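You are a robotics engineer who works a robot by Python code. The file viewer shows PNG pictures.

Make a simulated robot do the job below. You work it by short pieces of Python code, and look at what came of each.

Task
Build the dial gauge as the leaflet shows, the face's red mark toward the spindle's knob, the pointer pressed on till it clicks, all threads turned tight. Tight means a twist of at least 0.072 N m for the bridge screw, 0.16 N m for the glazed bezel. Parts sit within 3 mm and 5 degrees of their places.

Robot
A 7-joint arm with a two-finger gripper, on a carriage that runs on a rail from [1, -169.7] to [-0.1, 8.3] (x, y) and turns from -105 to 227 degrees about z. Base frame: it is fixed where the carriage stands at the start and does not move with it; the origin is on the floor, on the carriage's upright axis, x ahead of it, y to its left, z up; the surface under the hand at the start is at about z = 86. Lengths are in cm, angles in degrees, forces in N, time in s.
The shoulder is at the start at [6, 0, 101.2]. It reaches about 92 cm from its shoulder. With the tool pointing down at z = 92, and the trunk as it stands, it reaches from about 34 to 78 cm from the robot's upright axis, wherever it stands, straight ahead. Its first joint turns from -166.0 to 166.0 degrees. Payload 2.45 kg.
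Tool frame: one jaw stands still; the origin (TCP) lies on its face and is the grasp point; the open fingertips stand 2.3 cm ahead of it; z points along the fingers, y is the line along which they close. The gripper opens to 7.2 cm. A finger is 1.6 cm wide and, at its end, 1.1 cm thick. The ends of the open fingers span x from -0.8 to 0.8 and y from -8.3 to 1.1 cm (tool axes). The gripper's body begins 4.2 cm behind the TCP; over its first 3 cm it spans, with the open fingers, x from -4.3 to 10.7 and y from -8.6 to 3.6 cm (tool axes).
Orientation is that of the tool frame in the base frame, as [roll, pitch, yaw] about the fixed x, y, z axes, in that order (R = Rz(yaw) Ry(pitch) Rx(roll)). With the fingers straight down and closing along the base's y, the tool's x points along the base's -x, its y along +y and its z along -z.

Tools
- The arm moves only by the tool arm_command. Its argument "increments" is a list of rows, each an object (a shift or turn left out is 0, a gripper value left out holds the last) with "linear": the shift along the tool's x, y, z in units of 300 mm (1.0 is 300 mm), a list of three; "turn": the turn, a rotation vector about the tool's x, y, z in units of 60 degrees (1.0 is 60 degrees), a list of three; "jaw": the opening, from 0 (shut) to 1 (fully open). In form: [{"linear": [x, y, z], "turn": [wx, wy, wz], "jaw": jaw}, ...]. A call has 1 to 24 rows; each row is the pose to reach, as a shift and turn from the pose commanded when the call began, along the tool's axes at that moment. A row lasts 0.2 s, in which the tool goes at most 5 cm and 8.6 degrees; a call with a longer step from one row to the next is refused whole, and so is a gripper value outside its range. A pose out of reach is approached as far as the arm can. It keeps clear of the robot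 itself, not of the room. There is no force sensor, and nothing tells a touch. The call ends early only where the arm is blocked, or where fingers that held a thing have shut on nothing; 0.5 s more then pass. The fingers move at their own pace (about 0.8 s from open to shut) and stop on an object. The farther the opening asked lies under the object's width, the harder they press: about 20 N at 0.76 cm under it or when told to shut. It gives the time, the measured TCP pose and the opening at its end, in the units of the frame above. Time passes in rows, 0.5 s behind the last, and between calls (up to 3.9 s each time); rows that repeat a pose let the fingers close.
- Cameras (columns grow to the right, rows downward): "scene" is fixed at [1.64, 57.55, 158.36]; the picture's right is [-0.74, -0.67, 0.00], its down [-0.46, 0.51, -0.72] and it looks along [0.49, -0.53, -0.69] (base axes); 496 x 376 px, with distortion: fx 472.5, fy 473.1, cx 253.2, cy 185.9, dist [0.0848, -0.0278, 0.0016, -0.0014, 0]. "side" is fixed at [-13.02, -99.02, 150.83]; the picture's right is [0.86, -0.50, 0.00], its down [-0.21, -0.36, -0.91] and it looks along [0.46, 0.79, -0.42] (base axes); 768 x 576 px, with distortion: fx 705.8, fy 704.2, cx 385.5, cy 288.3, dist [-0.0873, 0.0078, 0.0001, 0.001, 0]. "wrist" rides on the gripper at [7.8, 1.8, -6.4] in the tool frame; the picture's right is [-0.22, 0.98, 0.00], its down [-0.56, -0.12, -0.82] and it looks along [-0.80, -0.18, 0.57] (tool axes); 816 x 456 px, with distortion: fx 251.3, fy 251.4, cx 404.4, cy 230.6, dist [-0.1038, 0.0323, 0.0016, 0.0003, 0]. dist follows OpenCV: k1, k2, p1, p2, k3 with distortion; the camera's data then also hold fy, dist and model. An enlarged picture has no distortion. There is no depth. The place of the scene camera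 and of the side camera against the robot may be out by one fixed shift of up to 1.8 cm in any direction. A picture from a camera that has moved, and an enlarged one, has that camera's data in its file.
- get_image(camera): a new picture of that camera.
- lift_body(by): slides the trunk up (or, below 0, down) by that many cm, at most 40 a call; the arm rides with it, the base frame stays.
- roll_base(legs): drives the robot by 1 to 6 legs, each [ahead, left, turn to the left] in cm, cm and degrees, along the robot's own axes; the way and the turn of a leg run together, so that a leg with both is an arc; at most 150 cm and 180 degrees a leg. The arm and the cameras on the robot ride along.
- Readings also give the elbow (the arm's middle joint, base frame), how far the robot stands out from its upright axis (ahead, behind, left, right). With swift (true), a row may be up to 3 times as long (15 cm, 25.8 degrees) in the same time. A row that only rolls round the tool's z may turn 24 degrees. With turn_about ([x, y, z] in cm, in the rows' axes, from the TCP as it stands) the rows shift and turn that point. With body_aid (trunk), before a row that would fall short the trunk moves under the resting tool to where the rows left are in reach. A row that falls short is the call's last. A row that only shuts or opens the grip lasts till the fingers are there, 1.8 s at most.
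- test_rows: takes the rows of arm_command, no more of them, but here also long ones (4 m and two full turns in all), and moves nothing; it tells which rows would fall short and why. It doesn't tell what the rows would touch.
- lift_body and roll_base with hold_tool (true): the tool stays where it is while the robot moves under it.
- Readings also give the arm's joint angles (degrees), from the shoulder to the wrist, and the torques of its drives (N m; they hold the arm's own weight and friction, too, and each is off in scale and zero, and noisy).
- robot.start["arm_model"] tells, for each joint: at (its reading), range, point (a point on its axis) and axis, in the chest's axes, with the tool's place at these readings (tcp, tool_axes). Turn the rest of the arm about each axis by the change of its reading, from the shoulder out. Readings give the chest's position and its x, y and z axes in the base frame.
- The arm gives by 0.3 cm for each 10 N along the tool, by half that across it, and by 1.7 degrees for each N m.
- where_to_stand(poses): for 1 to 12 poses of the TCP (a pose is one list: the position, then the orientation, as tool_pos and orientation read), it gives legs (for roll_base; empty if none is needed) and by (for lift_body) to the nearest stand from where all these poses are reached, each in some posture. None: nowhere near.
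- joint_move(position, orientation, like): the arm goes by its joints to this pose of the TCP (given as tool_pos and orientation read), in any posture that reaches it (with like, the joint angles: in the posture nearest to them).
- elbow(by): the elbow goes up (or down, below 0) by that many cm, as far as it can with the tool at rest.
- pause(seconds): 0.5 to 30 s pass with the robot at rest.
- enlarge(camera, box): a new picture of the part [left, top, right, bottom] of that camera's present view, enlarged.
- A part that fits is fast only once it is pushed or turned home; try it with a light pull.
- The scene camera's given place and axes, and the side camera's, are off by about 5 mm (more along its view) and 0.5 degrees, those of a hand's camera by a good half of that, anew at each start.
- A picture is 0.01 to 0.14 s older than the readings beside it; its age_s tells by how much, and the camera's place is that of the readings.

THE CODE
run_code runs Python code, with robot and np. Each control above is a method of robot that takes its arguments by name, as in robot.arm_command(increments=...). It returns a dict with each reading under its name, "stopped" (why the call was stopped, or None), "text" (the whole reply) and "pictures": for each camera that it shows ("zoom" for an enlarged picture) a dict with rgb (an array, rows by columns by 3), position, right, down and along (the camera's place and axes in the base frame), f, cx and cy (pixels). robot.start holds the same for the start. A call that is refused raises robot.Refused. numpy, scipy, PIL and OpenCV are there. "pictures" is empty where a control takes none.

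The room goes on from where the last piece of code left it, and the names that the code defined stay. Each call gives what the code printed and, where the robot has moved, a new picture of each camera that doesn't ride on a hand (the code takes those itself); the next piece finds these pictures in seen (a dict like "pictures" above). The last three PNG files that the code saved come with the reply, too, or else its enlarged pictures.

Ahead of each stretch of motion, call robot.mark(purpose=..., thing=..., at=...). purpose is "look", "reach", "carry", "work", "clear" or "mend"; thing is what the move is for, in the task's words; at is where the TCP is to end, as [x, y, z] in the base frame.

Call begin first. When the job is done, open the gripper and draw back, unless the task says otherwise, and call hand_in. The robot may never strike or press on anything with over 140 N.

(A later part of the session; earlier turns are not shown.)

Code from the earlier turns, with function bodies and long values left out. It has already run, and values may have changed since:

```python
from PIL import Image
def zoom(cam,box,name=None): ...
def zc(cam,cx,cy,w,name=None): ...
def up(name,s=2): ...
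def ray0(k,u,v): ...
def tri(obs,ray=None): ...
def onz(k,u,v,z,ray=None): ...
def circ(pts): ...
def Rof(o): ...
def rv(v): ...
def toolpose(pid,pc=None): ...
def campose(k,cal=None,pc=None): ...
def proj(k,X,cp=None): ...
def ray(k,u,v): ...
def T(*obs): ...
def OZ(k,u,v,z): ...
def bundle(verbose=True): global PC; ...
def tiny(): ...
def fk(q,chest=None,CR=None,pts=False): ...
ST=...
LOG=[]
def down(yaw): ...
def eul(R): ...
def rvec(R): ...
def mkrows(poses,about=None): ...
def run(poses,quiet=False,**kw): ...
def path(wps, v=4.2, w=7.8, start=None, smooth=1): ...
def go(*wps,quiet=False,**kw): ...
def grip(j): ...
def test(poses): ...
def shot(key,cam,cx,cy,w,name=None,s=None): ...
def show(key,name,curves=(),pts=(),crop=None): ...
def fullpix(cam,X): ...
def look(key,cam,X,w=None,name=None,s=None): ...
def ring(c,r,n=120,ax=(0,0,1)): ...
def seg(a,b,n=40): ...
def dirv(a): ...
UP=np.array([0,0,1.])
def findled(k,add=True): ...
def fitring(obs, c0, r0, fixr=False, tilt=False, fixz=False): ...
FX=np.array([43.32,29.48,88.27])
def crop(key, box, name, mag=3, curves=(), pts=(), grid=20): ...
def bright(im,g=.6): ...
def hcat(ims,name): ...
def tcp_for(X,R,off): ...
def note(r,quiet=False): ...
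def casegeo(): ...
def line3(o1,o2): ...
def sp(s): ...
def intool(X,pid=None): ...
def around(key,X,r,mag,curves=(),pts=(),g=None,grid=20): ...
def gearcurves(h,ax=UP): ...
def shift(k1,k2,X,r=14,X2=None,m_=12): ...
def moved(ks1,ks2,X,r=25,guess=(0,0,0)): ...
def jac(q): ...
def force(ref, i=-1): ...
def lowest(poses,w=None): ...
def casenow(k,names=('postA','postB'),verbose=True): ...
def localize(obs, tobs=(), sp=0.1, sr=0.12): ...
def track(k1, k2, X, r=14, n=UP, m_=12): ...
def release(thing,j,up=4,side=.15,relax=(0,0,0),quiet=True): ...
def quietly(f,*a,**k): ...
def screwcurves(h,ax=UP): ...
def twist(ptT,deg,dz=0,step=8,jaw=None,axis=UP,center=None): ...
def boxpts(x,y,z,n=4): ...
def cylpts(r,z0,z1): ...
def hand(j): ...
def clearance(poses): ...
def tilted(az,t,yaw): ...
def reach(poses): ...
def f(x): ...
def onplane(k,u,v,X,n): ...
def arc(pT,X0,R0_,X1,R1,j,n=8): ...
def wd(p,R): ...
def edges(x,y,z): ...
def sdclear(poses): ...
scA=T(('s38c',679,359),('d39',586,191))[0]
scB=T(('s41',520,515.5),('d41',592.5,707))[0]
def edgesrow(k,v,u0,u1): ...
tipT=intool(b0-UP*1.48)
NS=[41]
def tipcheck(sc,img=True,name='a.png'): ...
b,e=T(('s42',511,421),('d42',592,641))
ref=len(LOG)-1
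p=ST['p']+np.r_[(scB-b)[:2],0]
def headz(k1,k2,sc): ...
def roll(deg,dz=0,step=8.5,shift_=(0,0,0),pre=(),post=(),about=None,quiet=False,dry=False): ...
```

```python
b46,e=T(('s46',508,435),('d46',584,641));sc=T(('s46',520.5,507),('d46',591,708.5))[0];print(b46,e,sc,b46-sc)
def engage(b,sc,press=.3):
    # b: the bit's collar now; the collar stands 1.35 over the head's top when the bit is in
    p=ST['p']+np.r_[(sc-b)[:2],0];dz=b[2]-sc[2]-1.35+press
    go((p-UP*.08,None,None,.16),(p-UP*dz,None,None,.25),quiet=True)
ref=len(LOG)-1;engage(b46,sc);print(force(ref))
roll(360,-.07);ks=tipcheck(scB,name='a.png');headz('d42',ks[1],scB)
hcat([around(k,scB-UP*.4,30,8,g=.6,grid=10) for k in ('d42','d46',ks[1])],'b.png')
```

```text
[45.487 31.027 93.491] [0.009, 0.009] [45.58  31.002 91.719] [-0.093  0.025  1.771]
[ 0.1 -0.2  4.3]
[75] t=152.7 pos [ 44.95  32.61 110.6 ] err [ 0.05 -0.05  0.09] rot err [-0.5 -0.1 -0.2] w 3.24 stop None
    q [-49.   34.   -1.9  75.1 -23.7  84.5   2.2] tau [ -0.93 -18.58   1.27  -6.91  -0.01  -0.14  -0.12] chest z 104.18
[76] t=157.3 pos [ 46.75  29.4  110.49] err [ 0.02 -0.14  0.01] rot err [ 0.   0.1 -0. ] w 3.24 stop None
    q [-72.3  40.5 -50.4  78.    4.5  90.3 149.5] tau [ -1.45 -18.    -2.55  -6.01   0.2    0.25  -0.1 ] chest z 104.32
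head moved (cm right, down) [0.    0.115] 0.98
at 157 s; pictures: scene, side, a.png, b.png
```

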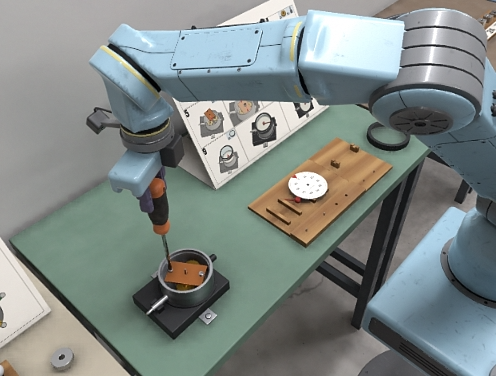

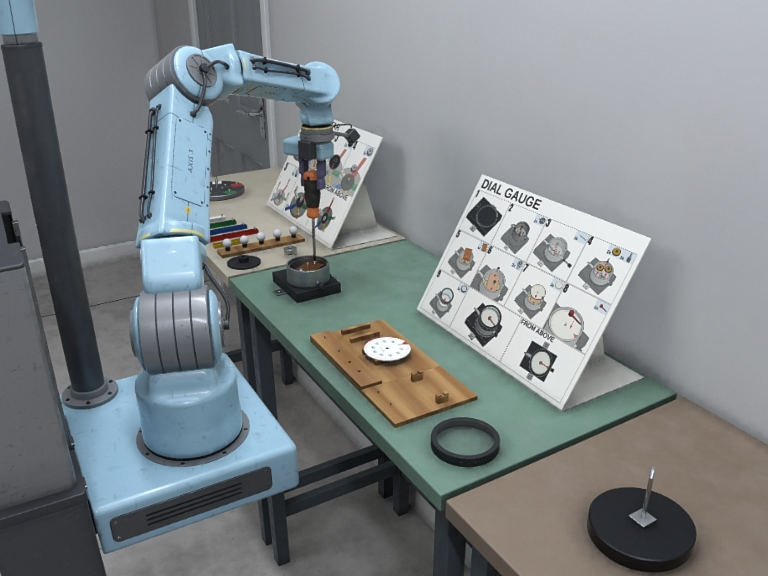

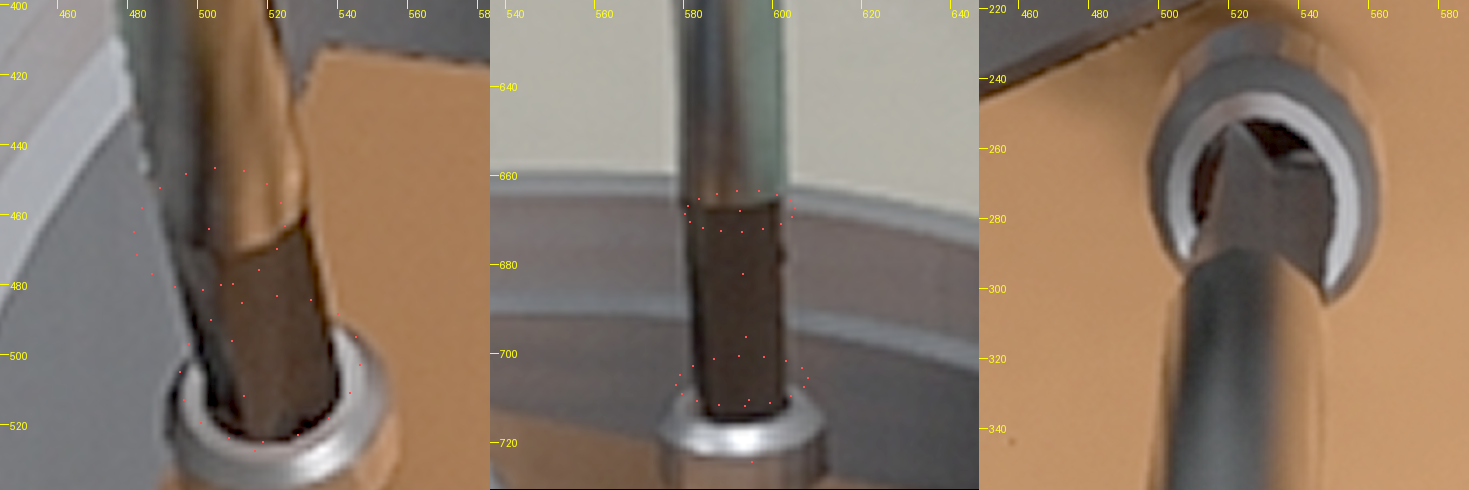

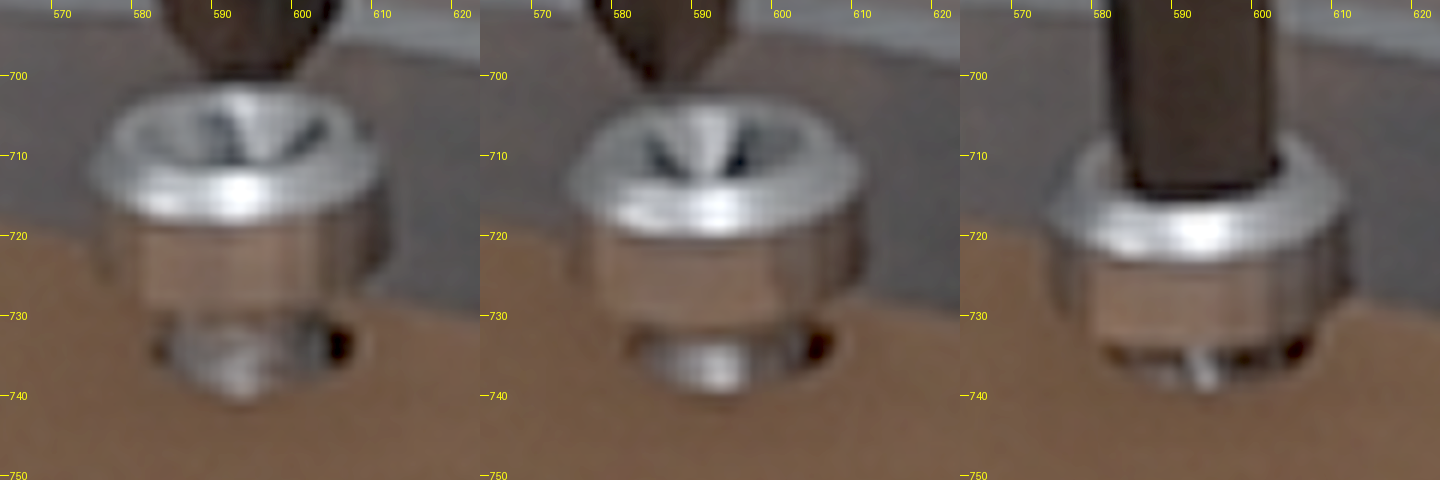

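```python
def headz(k1,k2,sc):
    d,mx=shift(k1,k2,sc-UP*.22+dirv(246)*.42,5,sc-UP*.37+dirv(246)*.42,m_=8);print('head moved (cm right, down)',(d*[.0237,.0256]).round(3),round(mx,2));return d[1]*.0256
def findbit(ks,tmpl,b_t):
    o=[]
    for a,b,r in zip(tmpl,ks[:2],(13,10)):
        d,mx=shift(a,b,b_t,r,ks[3]+[-.1,-.07,0]);o.append((a,*(proj(a,b_t)+d)))
        assert mx>.8,(a,mx)
    b,e=T(*o);assert max(e)<.04,e
    return b
def rewind(scref,tmpl,b_t,deg=360):
    roll(-deg,0,pre=(.35,.72),quiet=True);ks=tipcheck(scref,name='c.png');return findbit(ks,tmpl,b_t),ks
sunk=.115
for i in range(2):
    b,ks=rewind(scB,('s46','d46'),b46);sc_=np.r_[sc[:2],91.765-sunk];print('bit off',b-sc_)
    ref=len(LOG)-1;engage(b,sc_,.33);print(force(ref))
    roll(360,-.07,quiet=True);print(LOG[-2]['tau'][6],LOG[-1]['tau'][6],LOG[-1]['pm']-LOG[-1]['cp']);ks=tipcheck(scB,name='a.png');sunk=headz('d42',ks[1],scB)
hcat([around(k,scB-UP*.4,30,8,g=.6,grid=10) for k in ('d42','d49',ks[1])],'b.png')
```

```text
bit off [ 0.1   -0.128  1.772]
[ 1.  -0.2  4.2]
-0.14 -0.23 [-0.023 -0.029  0.112]
head moved (cm right, down) [-0.011  0.194] 1.0
bit off [-0.014 -0.05   1.749]
[ 0.1 -0.4  3.9]
-0.14 -0.19 [-0.117 -0.069  0.151]
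head moved (cm right, down) [-0.029  0.262] 1.0
at 198 s; pictures: scene, side, c.png, a.png, b.png
```

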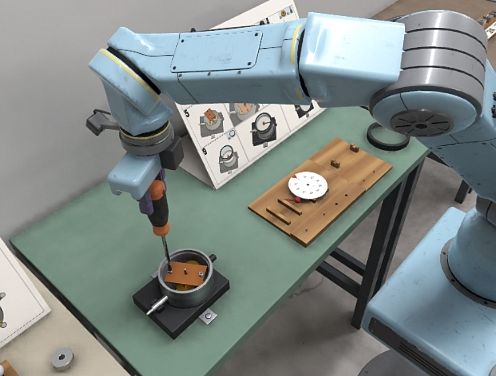

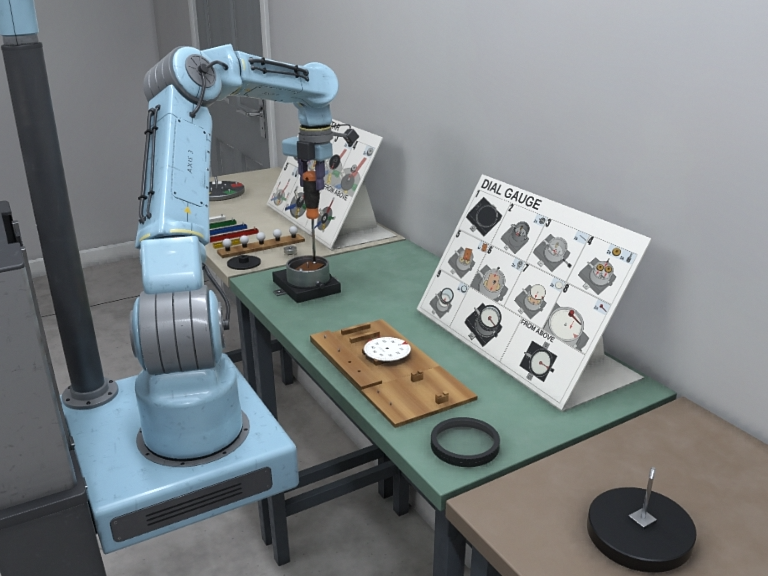

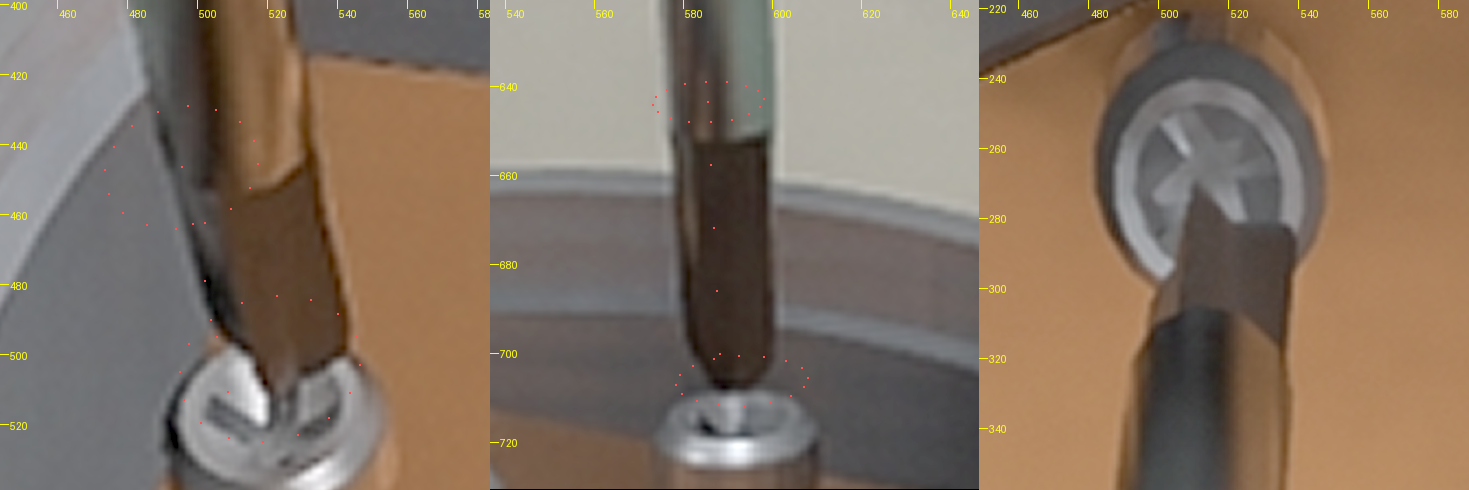

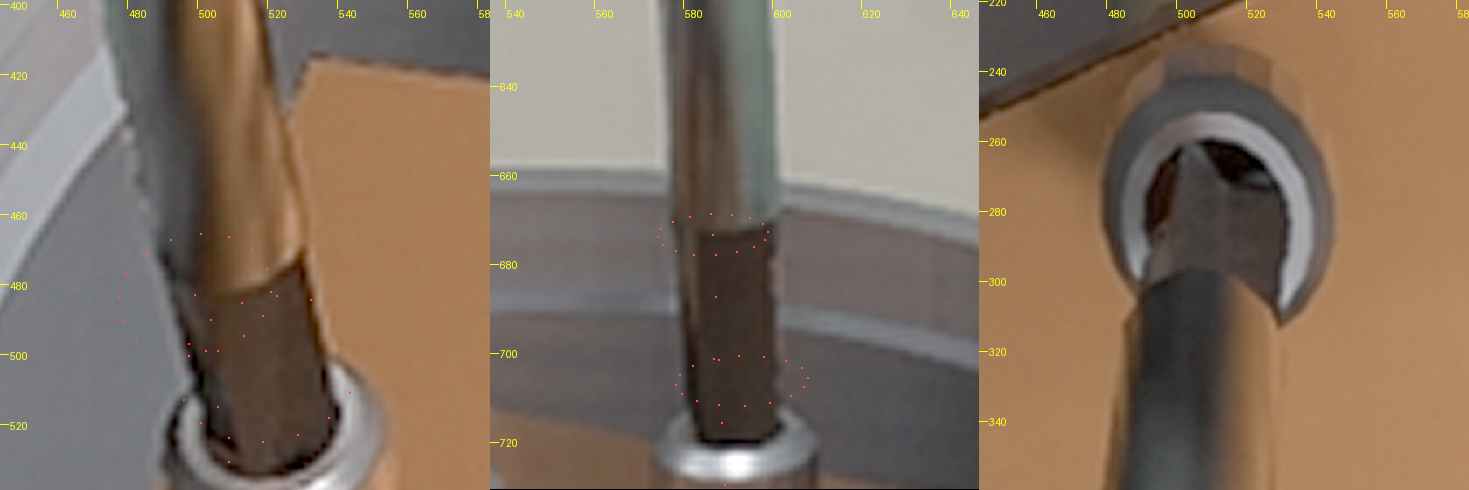

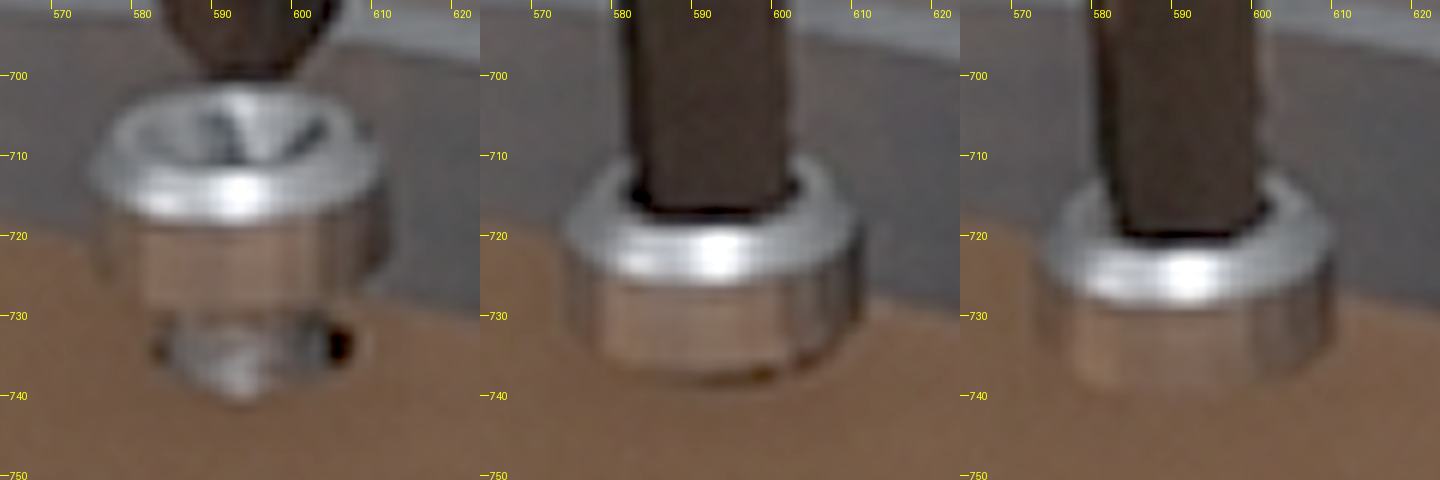

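```python
b,ks=rewind(scB,('s46','d46'),b46);sc_=np.r_[sc[:2]+[-.015,.015],91.765-sunk];print('bit off',b-sc_)
ref=len(LOG)-1;engage(b,sc_,.48);print(force(ref))
print('tau7 so far',np.mean([L['tau'][6] for L in LOG[66:]]).round(3),np.std([L['tau'][6] for L in LOG[66:]]).round(3))
def bitview():
    NS[0]+=1;k='w%d'%NS[0];pc,Rc=toolpose(ST['pid']);X=pc+Rc@(tipT-[0,0,.2]);look(k,'wrist',X,136);return around(k,X,45,3.3,g=.6,grid=0)
ims=[bitview()];turned=0
for a in (110,42,42,42,42,42,40):
    roll(a,-.07*a/360,quiet=True);turned+=a;L=LOG[-1];print(turned,'tau7',L['tau'][6],'err',(L['pm']-L['cp']).round(2),rvec(L['Rm']@L['cR'].T).round(1));ims.append(bitview())
    if L['tau'][6]>-.04: break
ks=tipcheck(scB,name='a.png');sunk=headz('d42',ks[1],scB)
def grid(ims,name,n=5):
    w,h=ims[0].size;o=Image.new('RGB',(w*min(n,len(ims)),h*int(np.ceil(len(ims)/n))))
    for i,im in enumerate(ims): o.paste(im,(w*(i%n),h*(i//n)))
    o.save(name)
grid(ims,'b.png',4)
```

```text
bit off [0.02  0.014 1.822]
[ 0.6  0.2 10. ]
tau7 so far -0.145 0.047
110 tau7 -0.04 err [-0.04  0.01  0.34] [-0.3 -0.3  0.5]
152 tau7 0.26 err [ 0.03 -0.05  0.33] [-0.5 -0.6  0.9]
head moved (cm right, down) [-0.038  0.29 ] 0.99
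at 214 s; pictures: scene, side, c.png, a.png, b.png
```

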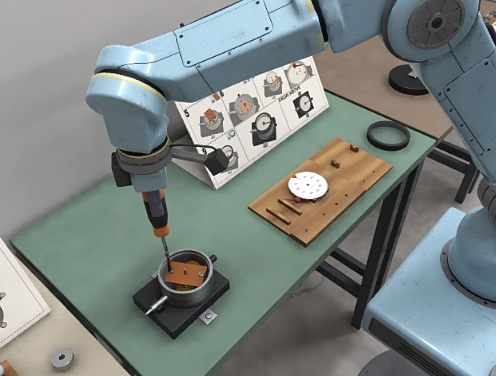

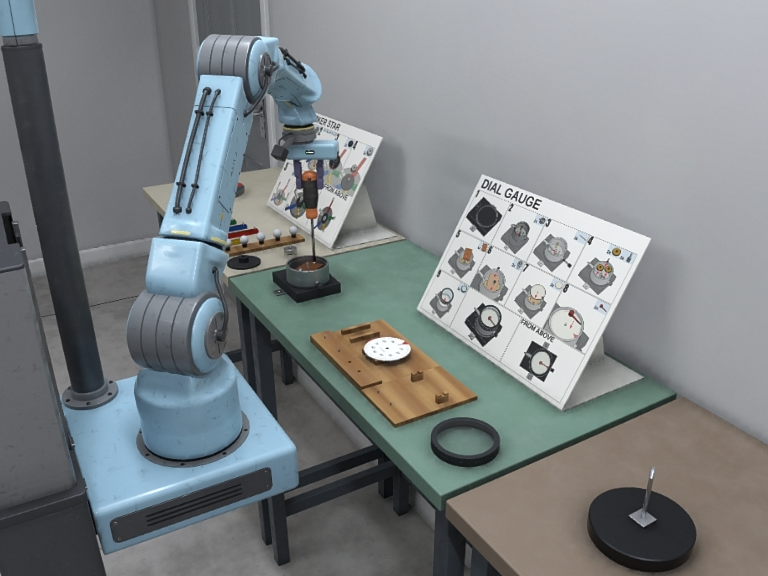

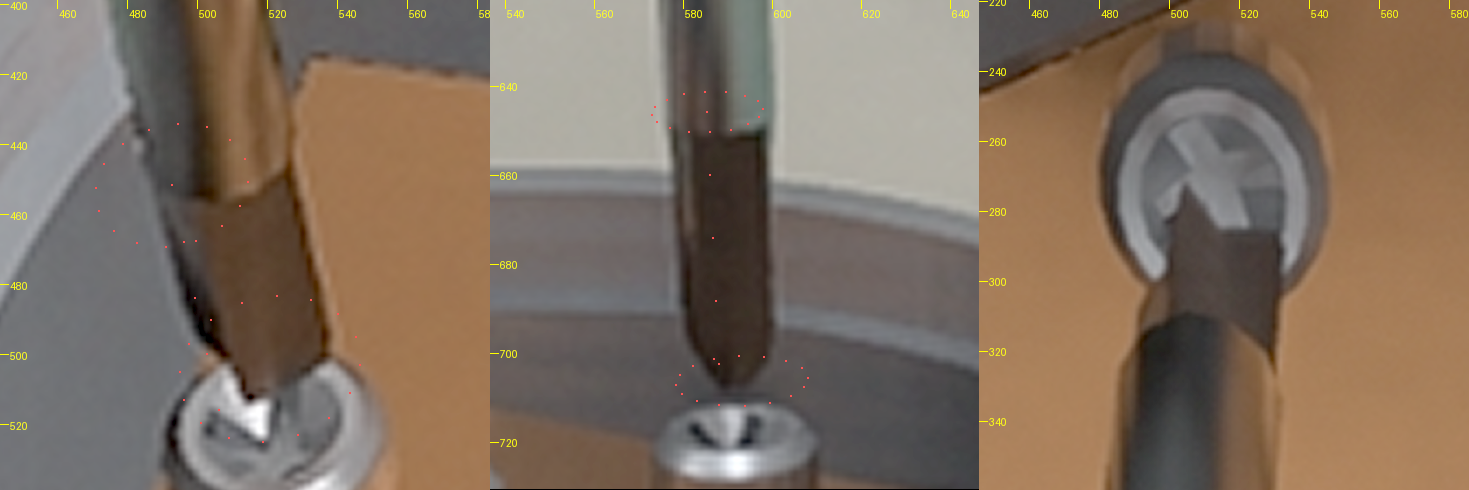

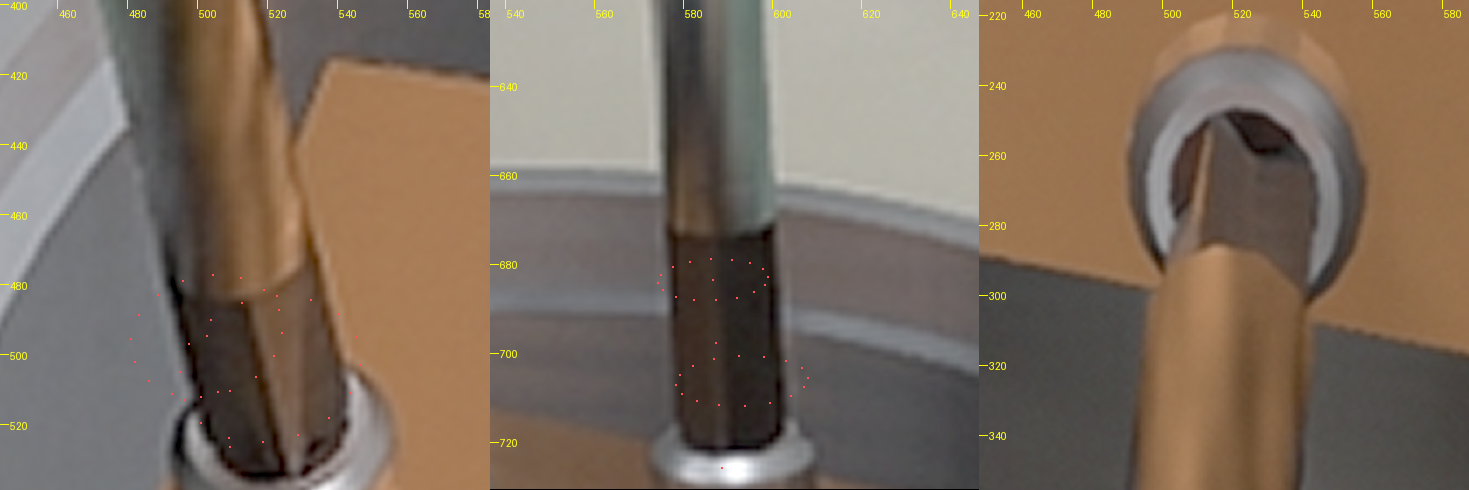

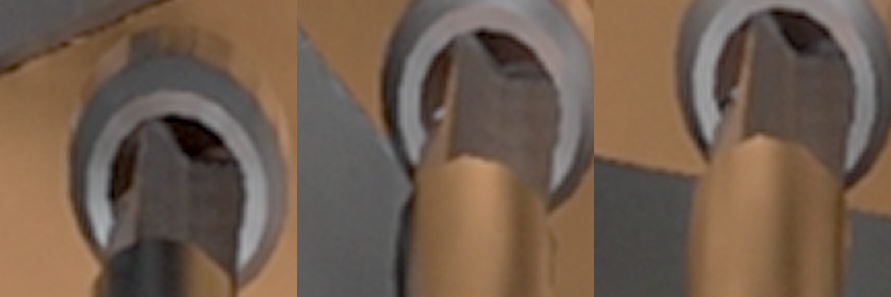

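```python
look('wA','wrist',scA,136);look('sA','scene',FX+UP*2.5,82,'b.png');look('dA','side',FX+UP*3,128)
hcat([around('wA',scA,70,4,g=.6),around('sA',scA,50,5.6,g=.6),around('dA',scA,35,8,g=.6,grid=10)],'a.png');print(proj('wA',scA),eul(ST['R']))
```

```text
[ 511.661 -176.663] [ 180.    0. -127.]
at 214 s; pictures: b.png, a.png
```

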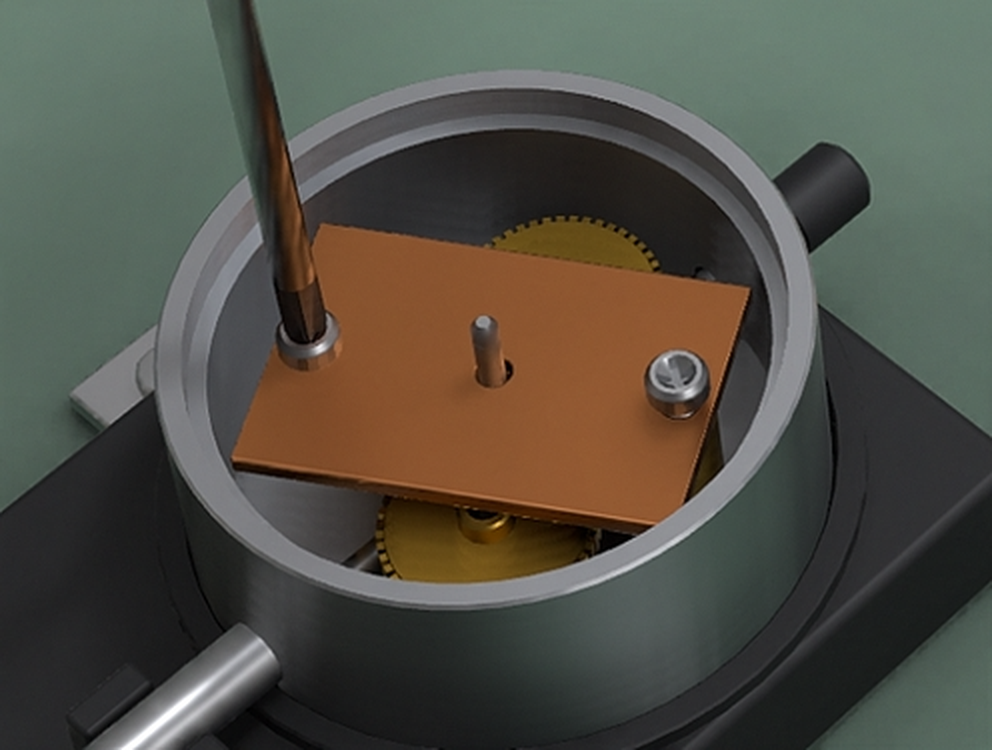

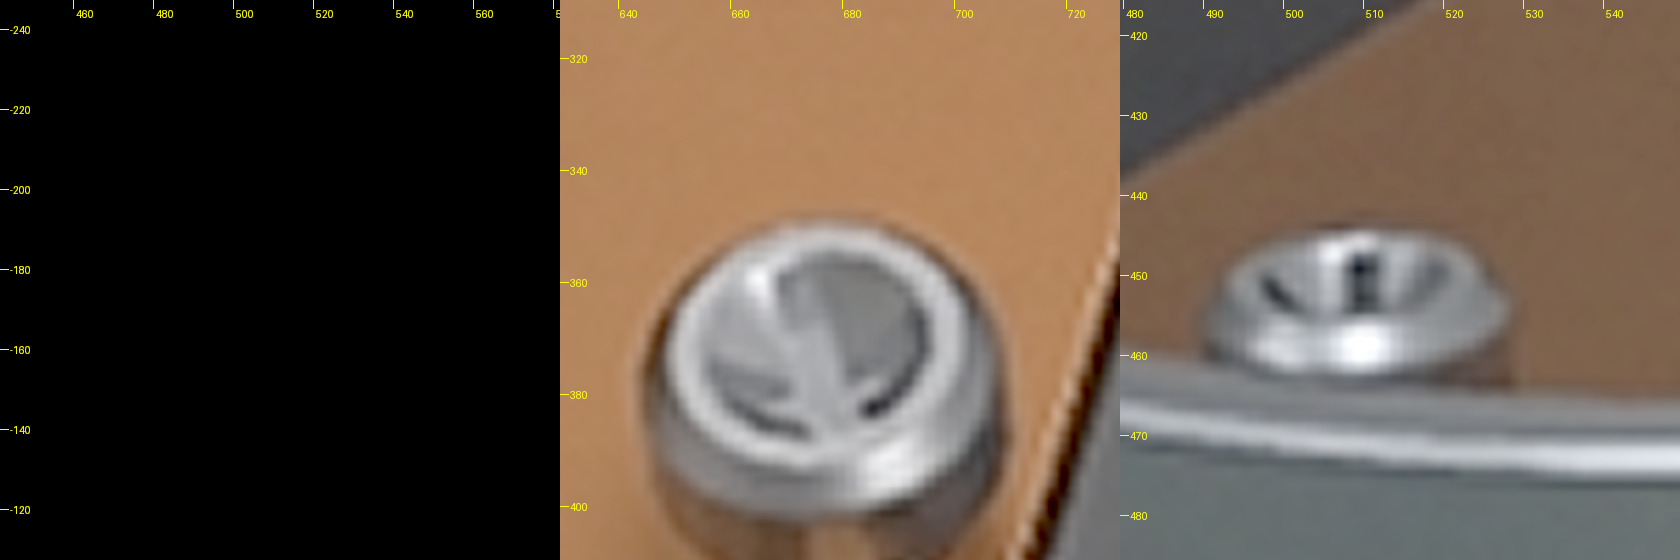

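```python
scA=T(('sA',675.5,370.5),('dA',508.5,450.5))[0];print(scA)
Rv=down(140);pA_=tcp_for(scA+UP*.4,Rv,tipT)
robot.mark(purpose='work',thing='near bridge screw',at=(pA_-UP*.8).tolist())
X0=ST['p']+ST['R']@tipT;X1=scA+UP*.4;R=ST['R']
rows=[]
for a,s,z in [(3,0,.3),(8,0,1.0),(16,.05,1.7),(24,.2,2),(32,.38,2),(40,.56,2),(48,.73,2),(56,.87,1.9),(64,.96,1.7),(72,1,1.45),(80,1,1.3),(87,1,None)]:
    X=X0+(X1-X0)*s;X[2]=X1[2] if z is None else X0[2]+z;Q=R@rv([0,0,-a]);rows.append((tcp_for(X,Q,tipT),Q,None))
print(X0,X1);run(rows);ks=tipcheck(scA);print(ks)
shot('w_sd','wrist',370,130,400);hcat([crop('w40',(380,80,680,566),None,1.2,grid=50),crop('w_sd',(380,80,680,566),None,1.2,grid=50)],'b.png')
```

```text
[40.974 28.17  91.776]
[45.656 31.233 90.845] [40.974 28.17  92.176]
[92] t=216.8 pos [ 39.9   26.64 111.34] err [-0.1  -0.   -0.03] rot err [-0.1  0.1  0.2] w 3.22 stop None
    q [ -31.4   23.8   22.    93.2  -31.3   76.8 -106. ] tau [ -0.7  -16.81   3.18  -8.12  -0.13   0.11  -0.11] chest z 104.14
('s57', 'd57', 'w57', array([40.9  , 28.18 , 93.597]))
at 217 s; pictures: scene, side, a.png, b.png
```

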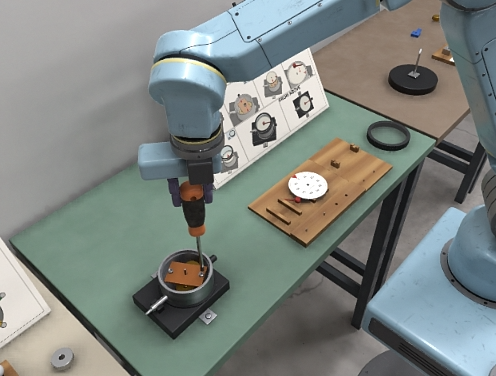

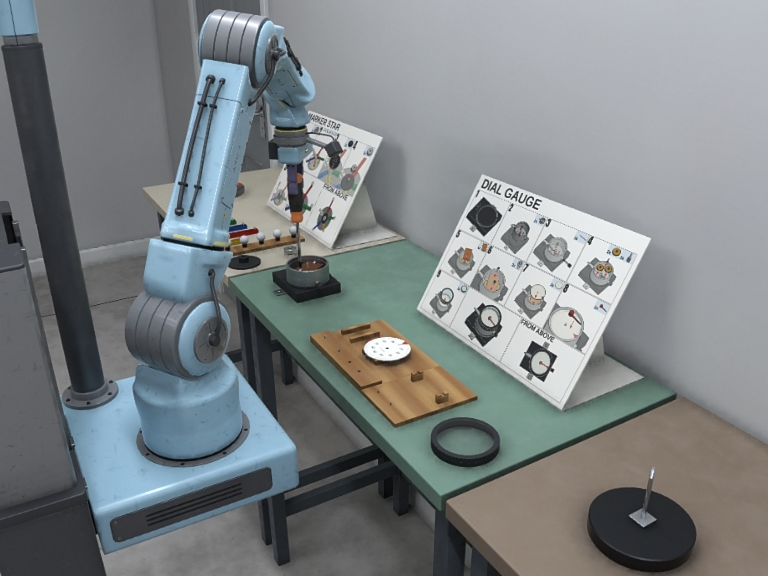

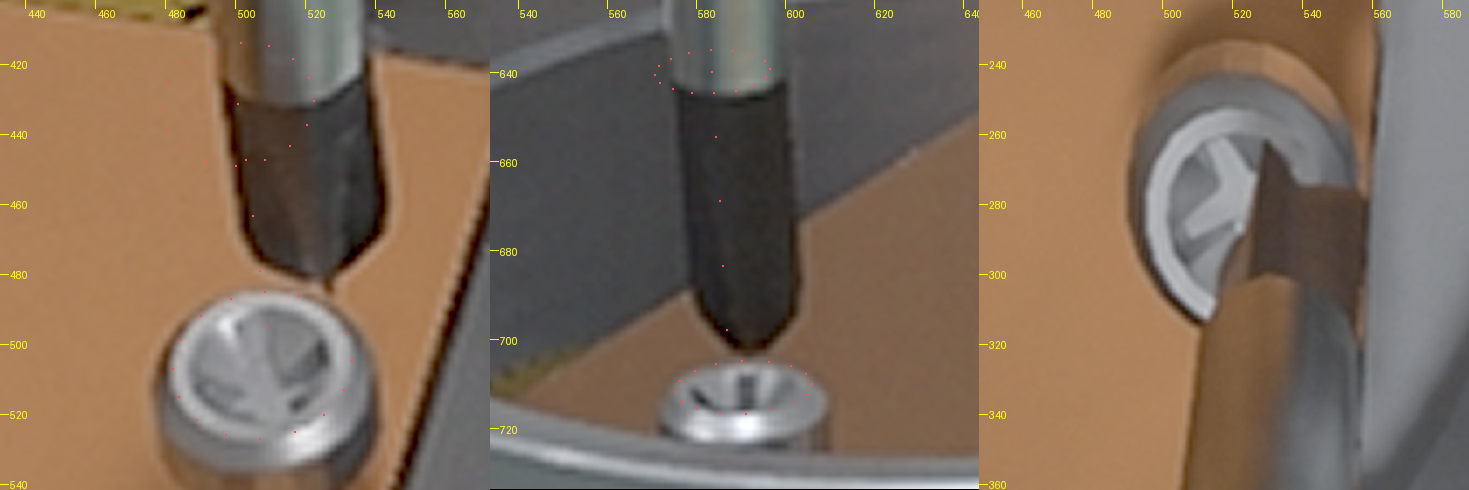

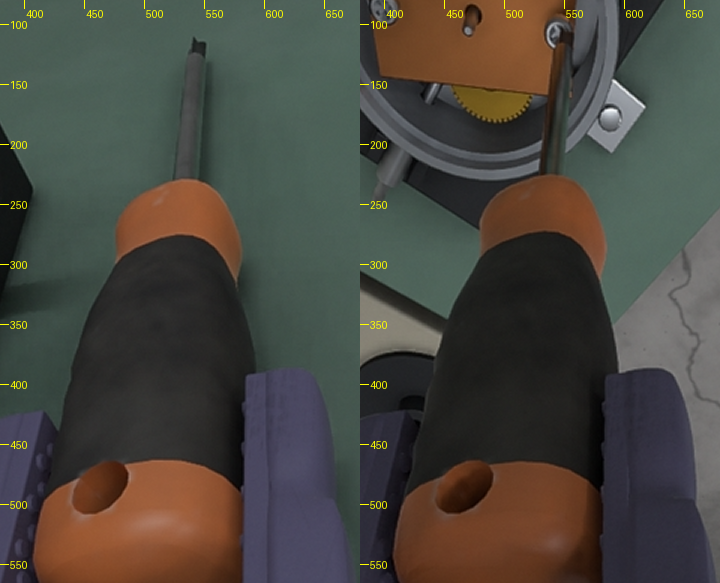

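```python
scA=T(('s57',507.5,506),('d57',590.5,710.5))[0];localize([('w57',scA,521,283)])
b,e=T(('s57',516,415),('d57',587.5,640.5));print(scA,b,e,T(('s57',516,415),('d57',587.5,640.5),('w57',534,325)))
b0T=intool(b);tipT=intool(b-UP*1.48);terr=b-(ST['p']+ST['R']@b0T);print(tipT,terr)
ref=len(LOG)-1;engage(b,scA,.33);print(force(ref))
if reach(roll(295,-.06,dry=True)):
    roll(295,-.06,quiet=True);print(LOG[-2]['tau'][6],LOG[-1]['tau'][6],LOG[-1]['pm']-LOG[-1]['cp']);ks=tipcheck(scA,name='a.png')
    roll(-360,0,pre=(.35,.72),quiet=True);print(ST['q'],LOG[-1]['pm']-LOG[-1]['cp']);ks=tipcheck(scA,name='b.png');print(ks)
```

```text
loc [ 0.021  0.018  0.002  0.009 -0.01  -0.   ] res [-0.  0.] vs cmd [-0.078  0.014 -0.027]
[40.974 28.173 91.786] [40.884 27.889 93.697] [0.0, 0.0] (array([40.879, 27.876, 93.697]), [0.014, 0.006, 0.017])
[-0.049 -1.591 19.123] [-0.099 -0.004 -0.029]
[-0.4 -0.6  6.3]
35 would fall short: row 15, 16, 17, 18, 19, 20, 21, 22 (row 15: joint 7 at its end (1 is at the shoulder); short by 0.1 cm and 86.0 degrees; another posture of the arm reaches the last pose; with body_aid the robot looks for a place from which the rows are in reach)
at 218 s; pictures: scene, side
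```

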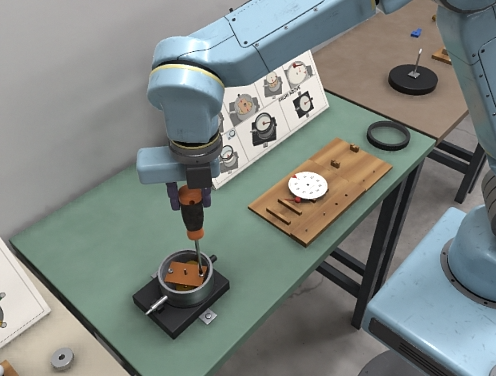

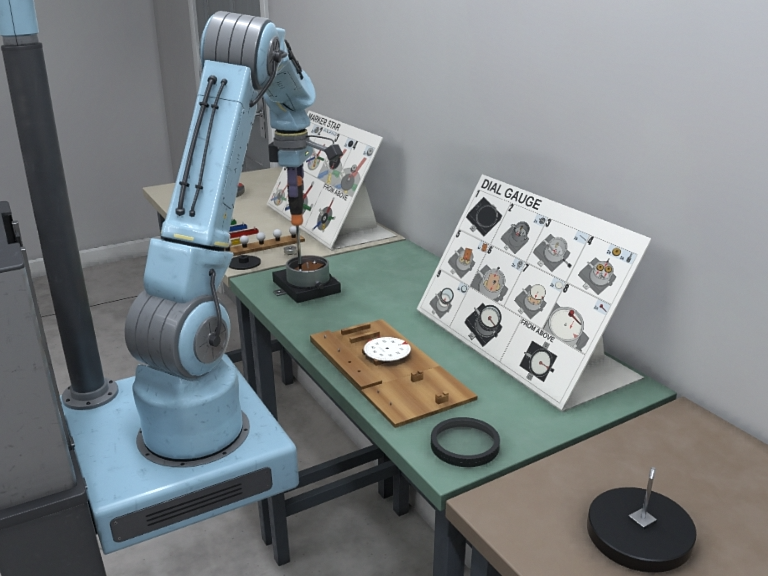

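```python
P=roll(298,-.06,dry=True);idx=np.round(np.linspace(0,len(P)-1,24)).astype(int);rows=mkrows([P[i] for i in idx])
for row,i in zip(rows,idx): row['turn']=[0,0,298*(i+1)/len(P)/60]
t=robot.test_rows(increments=rows)['text'];print(t)
if t.startswith('every'):
    roll(298,-.06,quiet=True);print(LOG[-2]['tau'][6],LOG[-1]['tau'][6],LOG[-1]['pm']-LOG[-1]['cp'],ST['q']);ks=tipcheck(scA,name='a.png')
    roll(-360,0,pre=(.35,.72),quiet=True);print(ST['q'],LOG[-1]['pm']-LOG[-1]['cp']);ks=tipcheck(scA,name='b.png');print(ks)
```

```text
every row is in reach
-0.16 -0.16 [-0.026 -0.002  0.191] [-78.   31.7 -48.6  91.2   1.9  81.3 158.6]
[ -22.1   27.8   34.7   90.5  -39.4   79.3 -164.2] [ 0.094  0.058 -0.029]
('s59', 'd59', 'w59', array([40.976, 28.173, 93.466]))
at 236 s; pictures: scene, side, a.png, b.png
```

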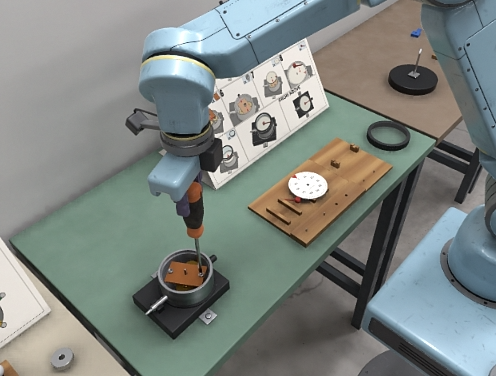

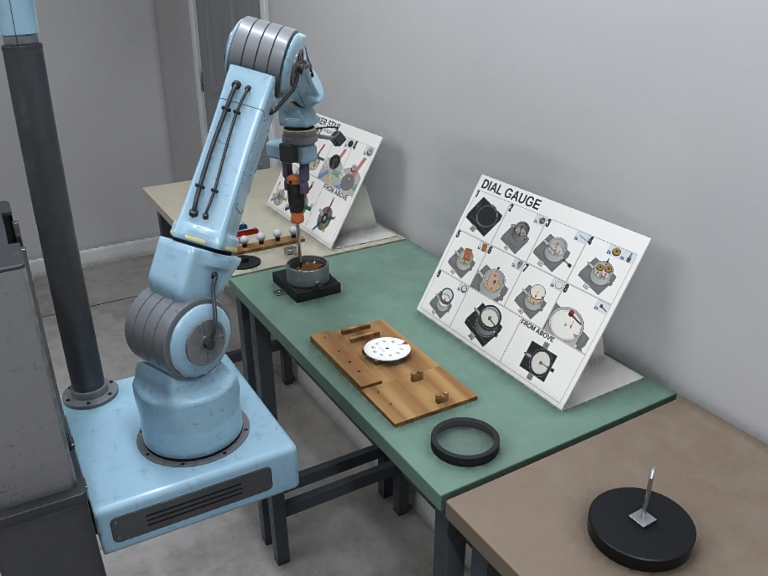

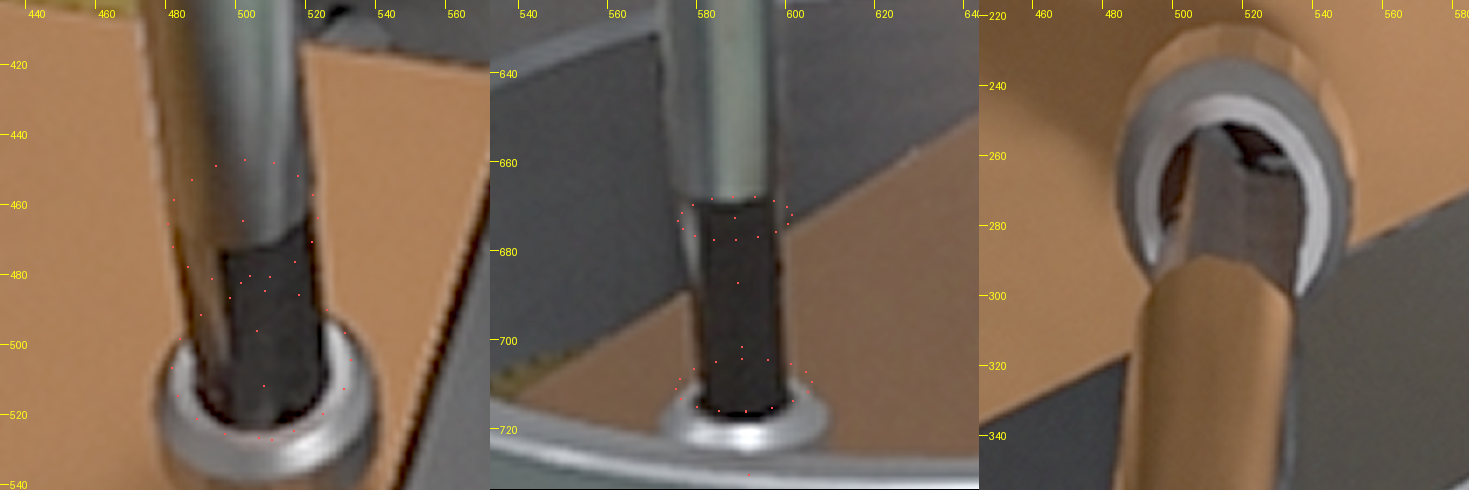

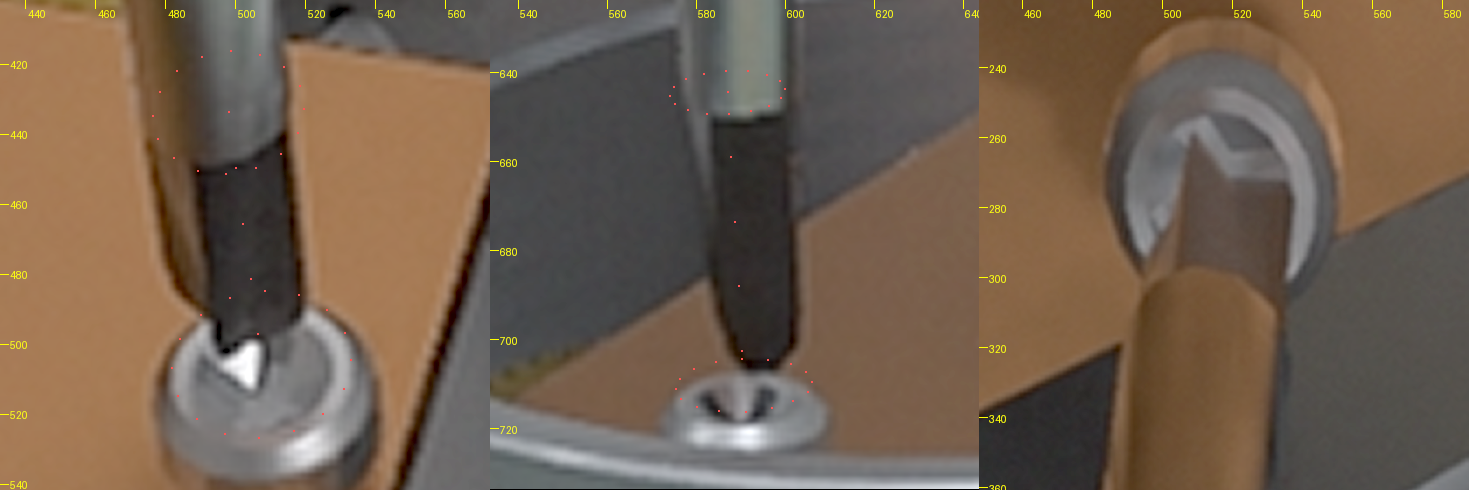

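```python
b59,e=T(('s59',493,431),('d59',588.5,645.5));print(b59-scA,e)
def findbit(ks,tmpl,b_t):
    o=[]
    for a,b,r in zip(tmpl,ks[:2],(11,9)):
        d,mx=shift(a,b,b_t,r,ks[3]);o.append((a,*(proj(a,b_t)+d)))
        assert mx>.75,(a,mx)
    b,e=T(*o);assert max(e)<.04,e
    return b
print('engaged collar',findbit(('s58','d58',0,scA+UP*1.2),('s59','d59'),b59)-scA)
b=b59;totA=298
for i in range(2):
    sc_=scA-UP*.07*totA/360;print('bit off',b-sc_)
    ref=len(LOG)-1;engage(b,sc_,.33);print(force(ref))
    roll(360,-.07,quiet=True);totA+=360;print(LOG[-2]['tau'][6],LOG[-1]['tau'][6],LOG[-1]['pm']-LOG[-1]['cp']);ks=tipcheck(scA,name='a.png')
    print('engaged collar',findbit(ks[:3]+(ks[3]+UP*.15,),('s59','d59'),b59)-scA)
    b,ks=rewind(scA,('s59','d59'),b59)
print('bit off',b-scA)
```

```text
[0.072 0.011 1.66 ] [0.023, 0.023]
engaged collar [-0.028  0.021  1.21 ]
bit off [0.072 0.011 1.718]
[ 0.3 -0.1  5. ]
-0.13 -0.14 [-0.044  0.02   0.179]
engaged collar [-0.045  0.011  1.136]
bit off [0.027 0.006 1.732]
[-0.6 -1.   6.3]
-0.11 -0.19 [0.012 0.055 0.221]
Traceback (most recent call last):
  File "code95", line 16, in <module>
    print('engaged collar',findbit(ks[:3]+(ks[3]+UP*.15,),('s59','d59'),b59)-scA)
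                           ~~~~~~~^^^^^^^^^^^^^^^^^^^^^^^^^^^^^^^^^^^^^^^^^^
  File "code95", line 8, in findbit
    b,e=T(*o);assert max(e)<.04,e
                     ^^^^^^^^^^
AssertionError: [0.12, 0.12]
at 268 s; pictures: scene, side, c.png, a.png
```

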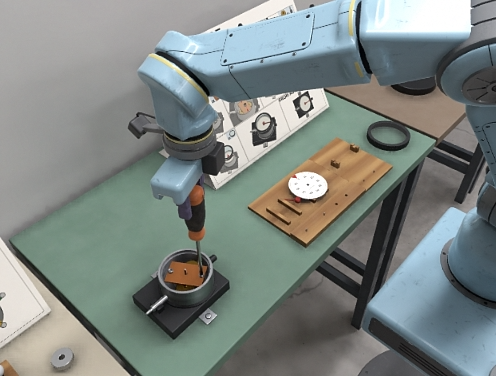

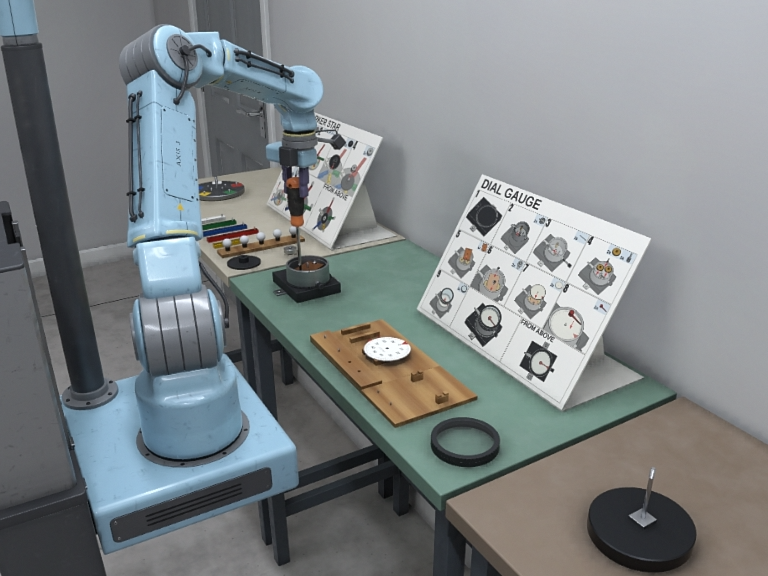

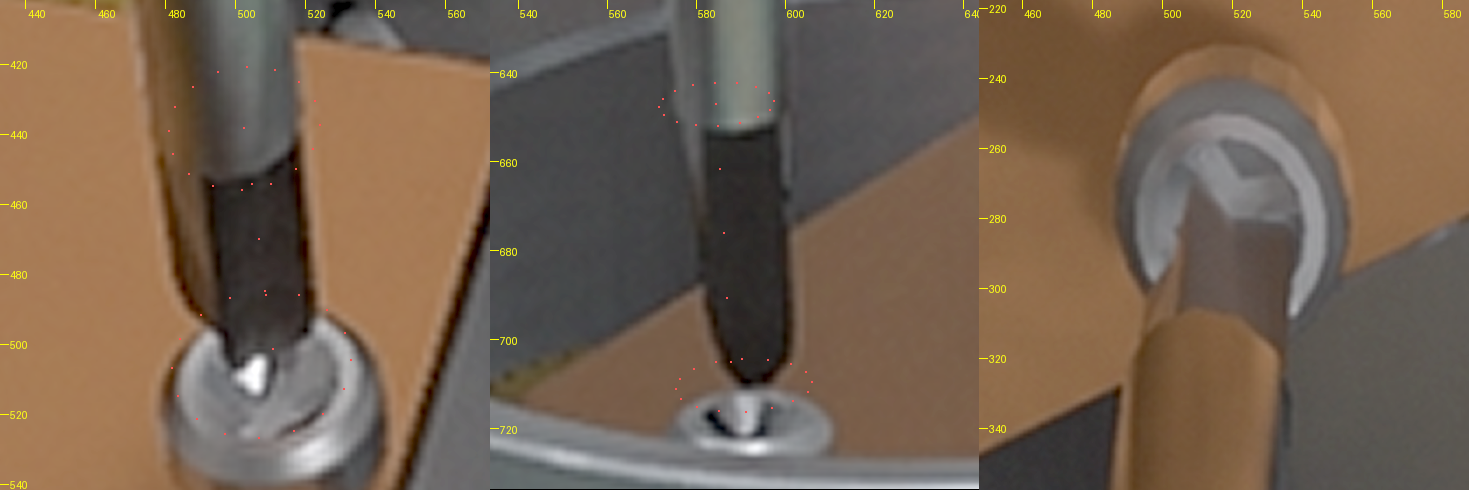

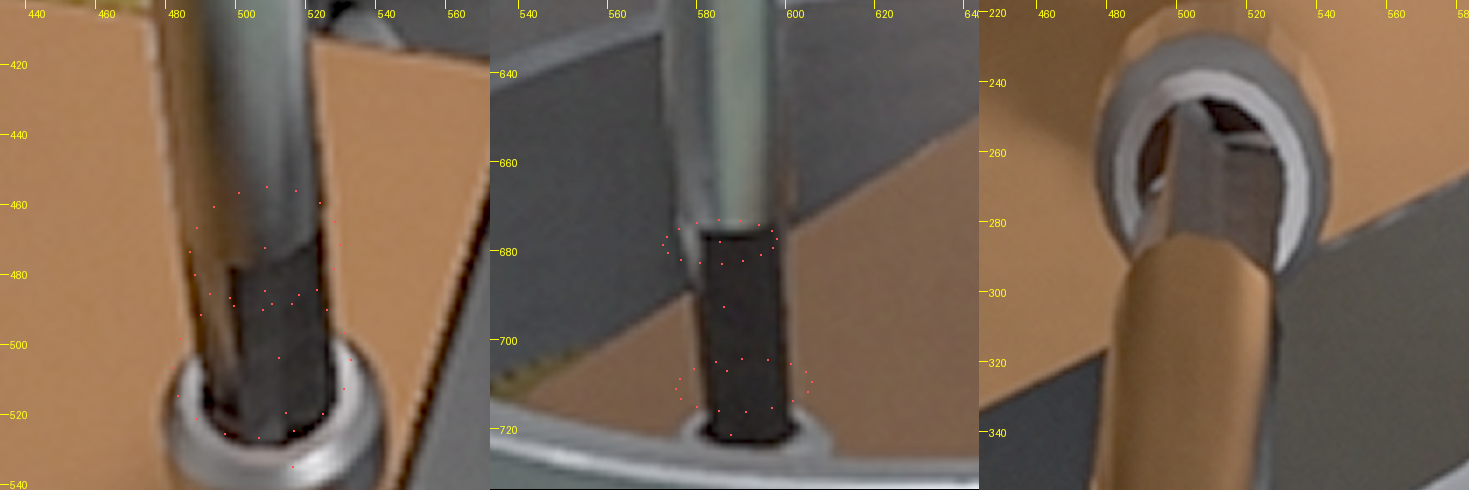

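```python
b,ks=rewind(scA,('s59','d59'),b59);sc_=scA-UP*.07*totA/360+[0,-.03,0];print('bit off',b-sc_)
ref=len(LOG)-1;engage(b,sc_,.33);print(force(ref));seated=False
for a in (200,100,60):
    roll(a,-.07*a/360,quiet=True);totA+=a;L=LOG[-1];print(totA,'tau7',L['tau'][6],'err',(L['pm']-L['cp']).round(2),rvec(L['Rm']@L['cR'].T).round(1))
    if L['tau'][6]>-.03: seated=True;break
ks=tipcheck(scA,name='a.png')
if not seated:
    b,ks=rewind(scA,('s59','d59'),b59);print('bit off',b-sc_)
```

```text
bit off [-0.053 -0.083  1.787]
[ 0.2 -0.3  6.2]
1218 tau7 -0.15 err [ 0.01 -0.06  0.19] [-0.2 -0.1  0.5]
1318 tau7 -0.15 err [ 0.08 -0.12  0.31] [-0.1  0.1  0.3]
1378 tau7 -0.14 err [ 0.1  -0.07  0.3 ] [-0.1 -0.   0.2]
bit off [0.007 0.027 1.672]
at 299 s; pictures: scene, side, a.png, c.png
```

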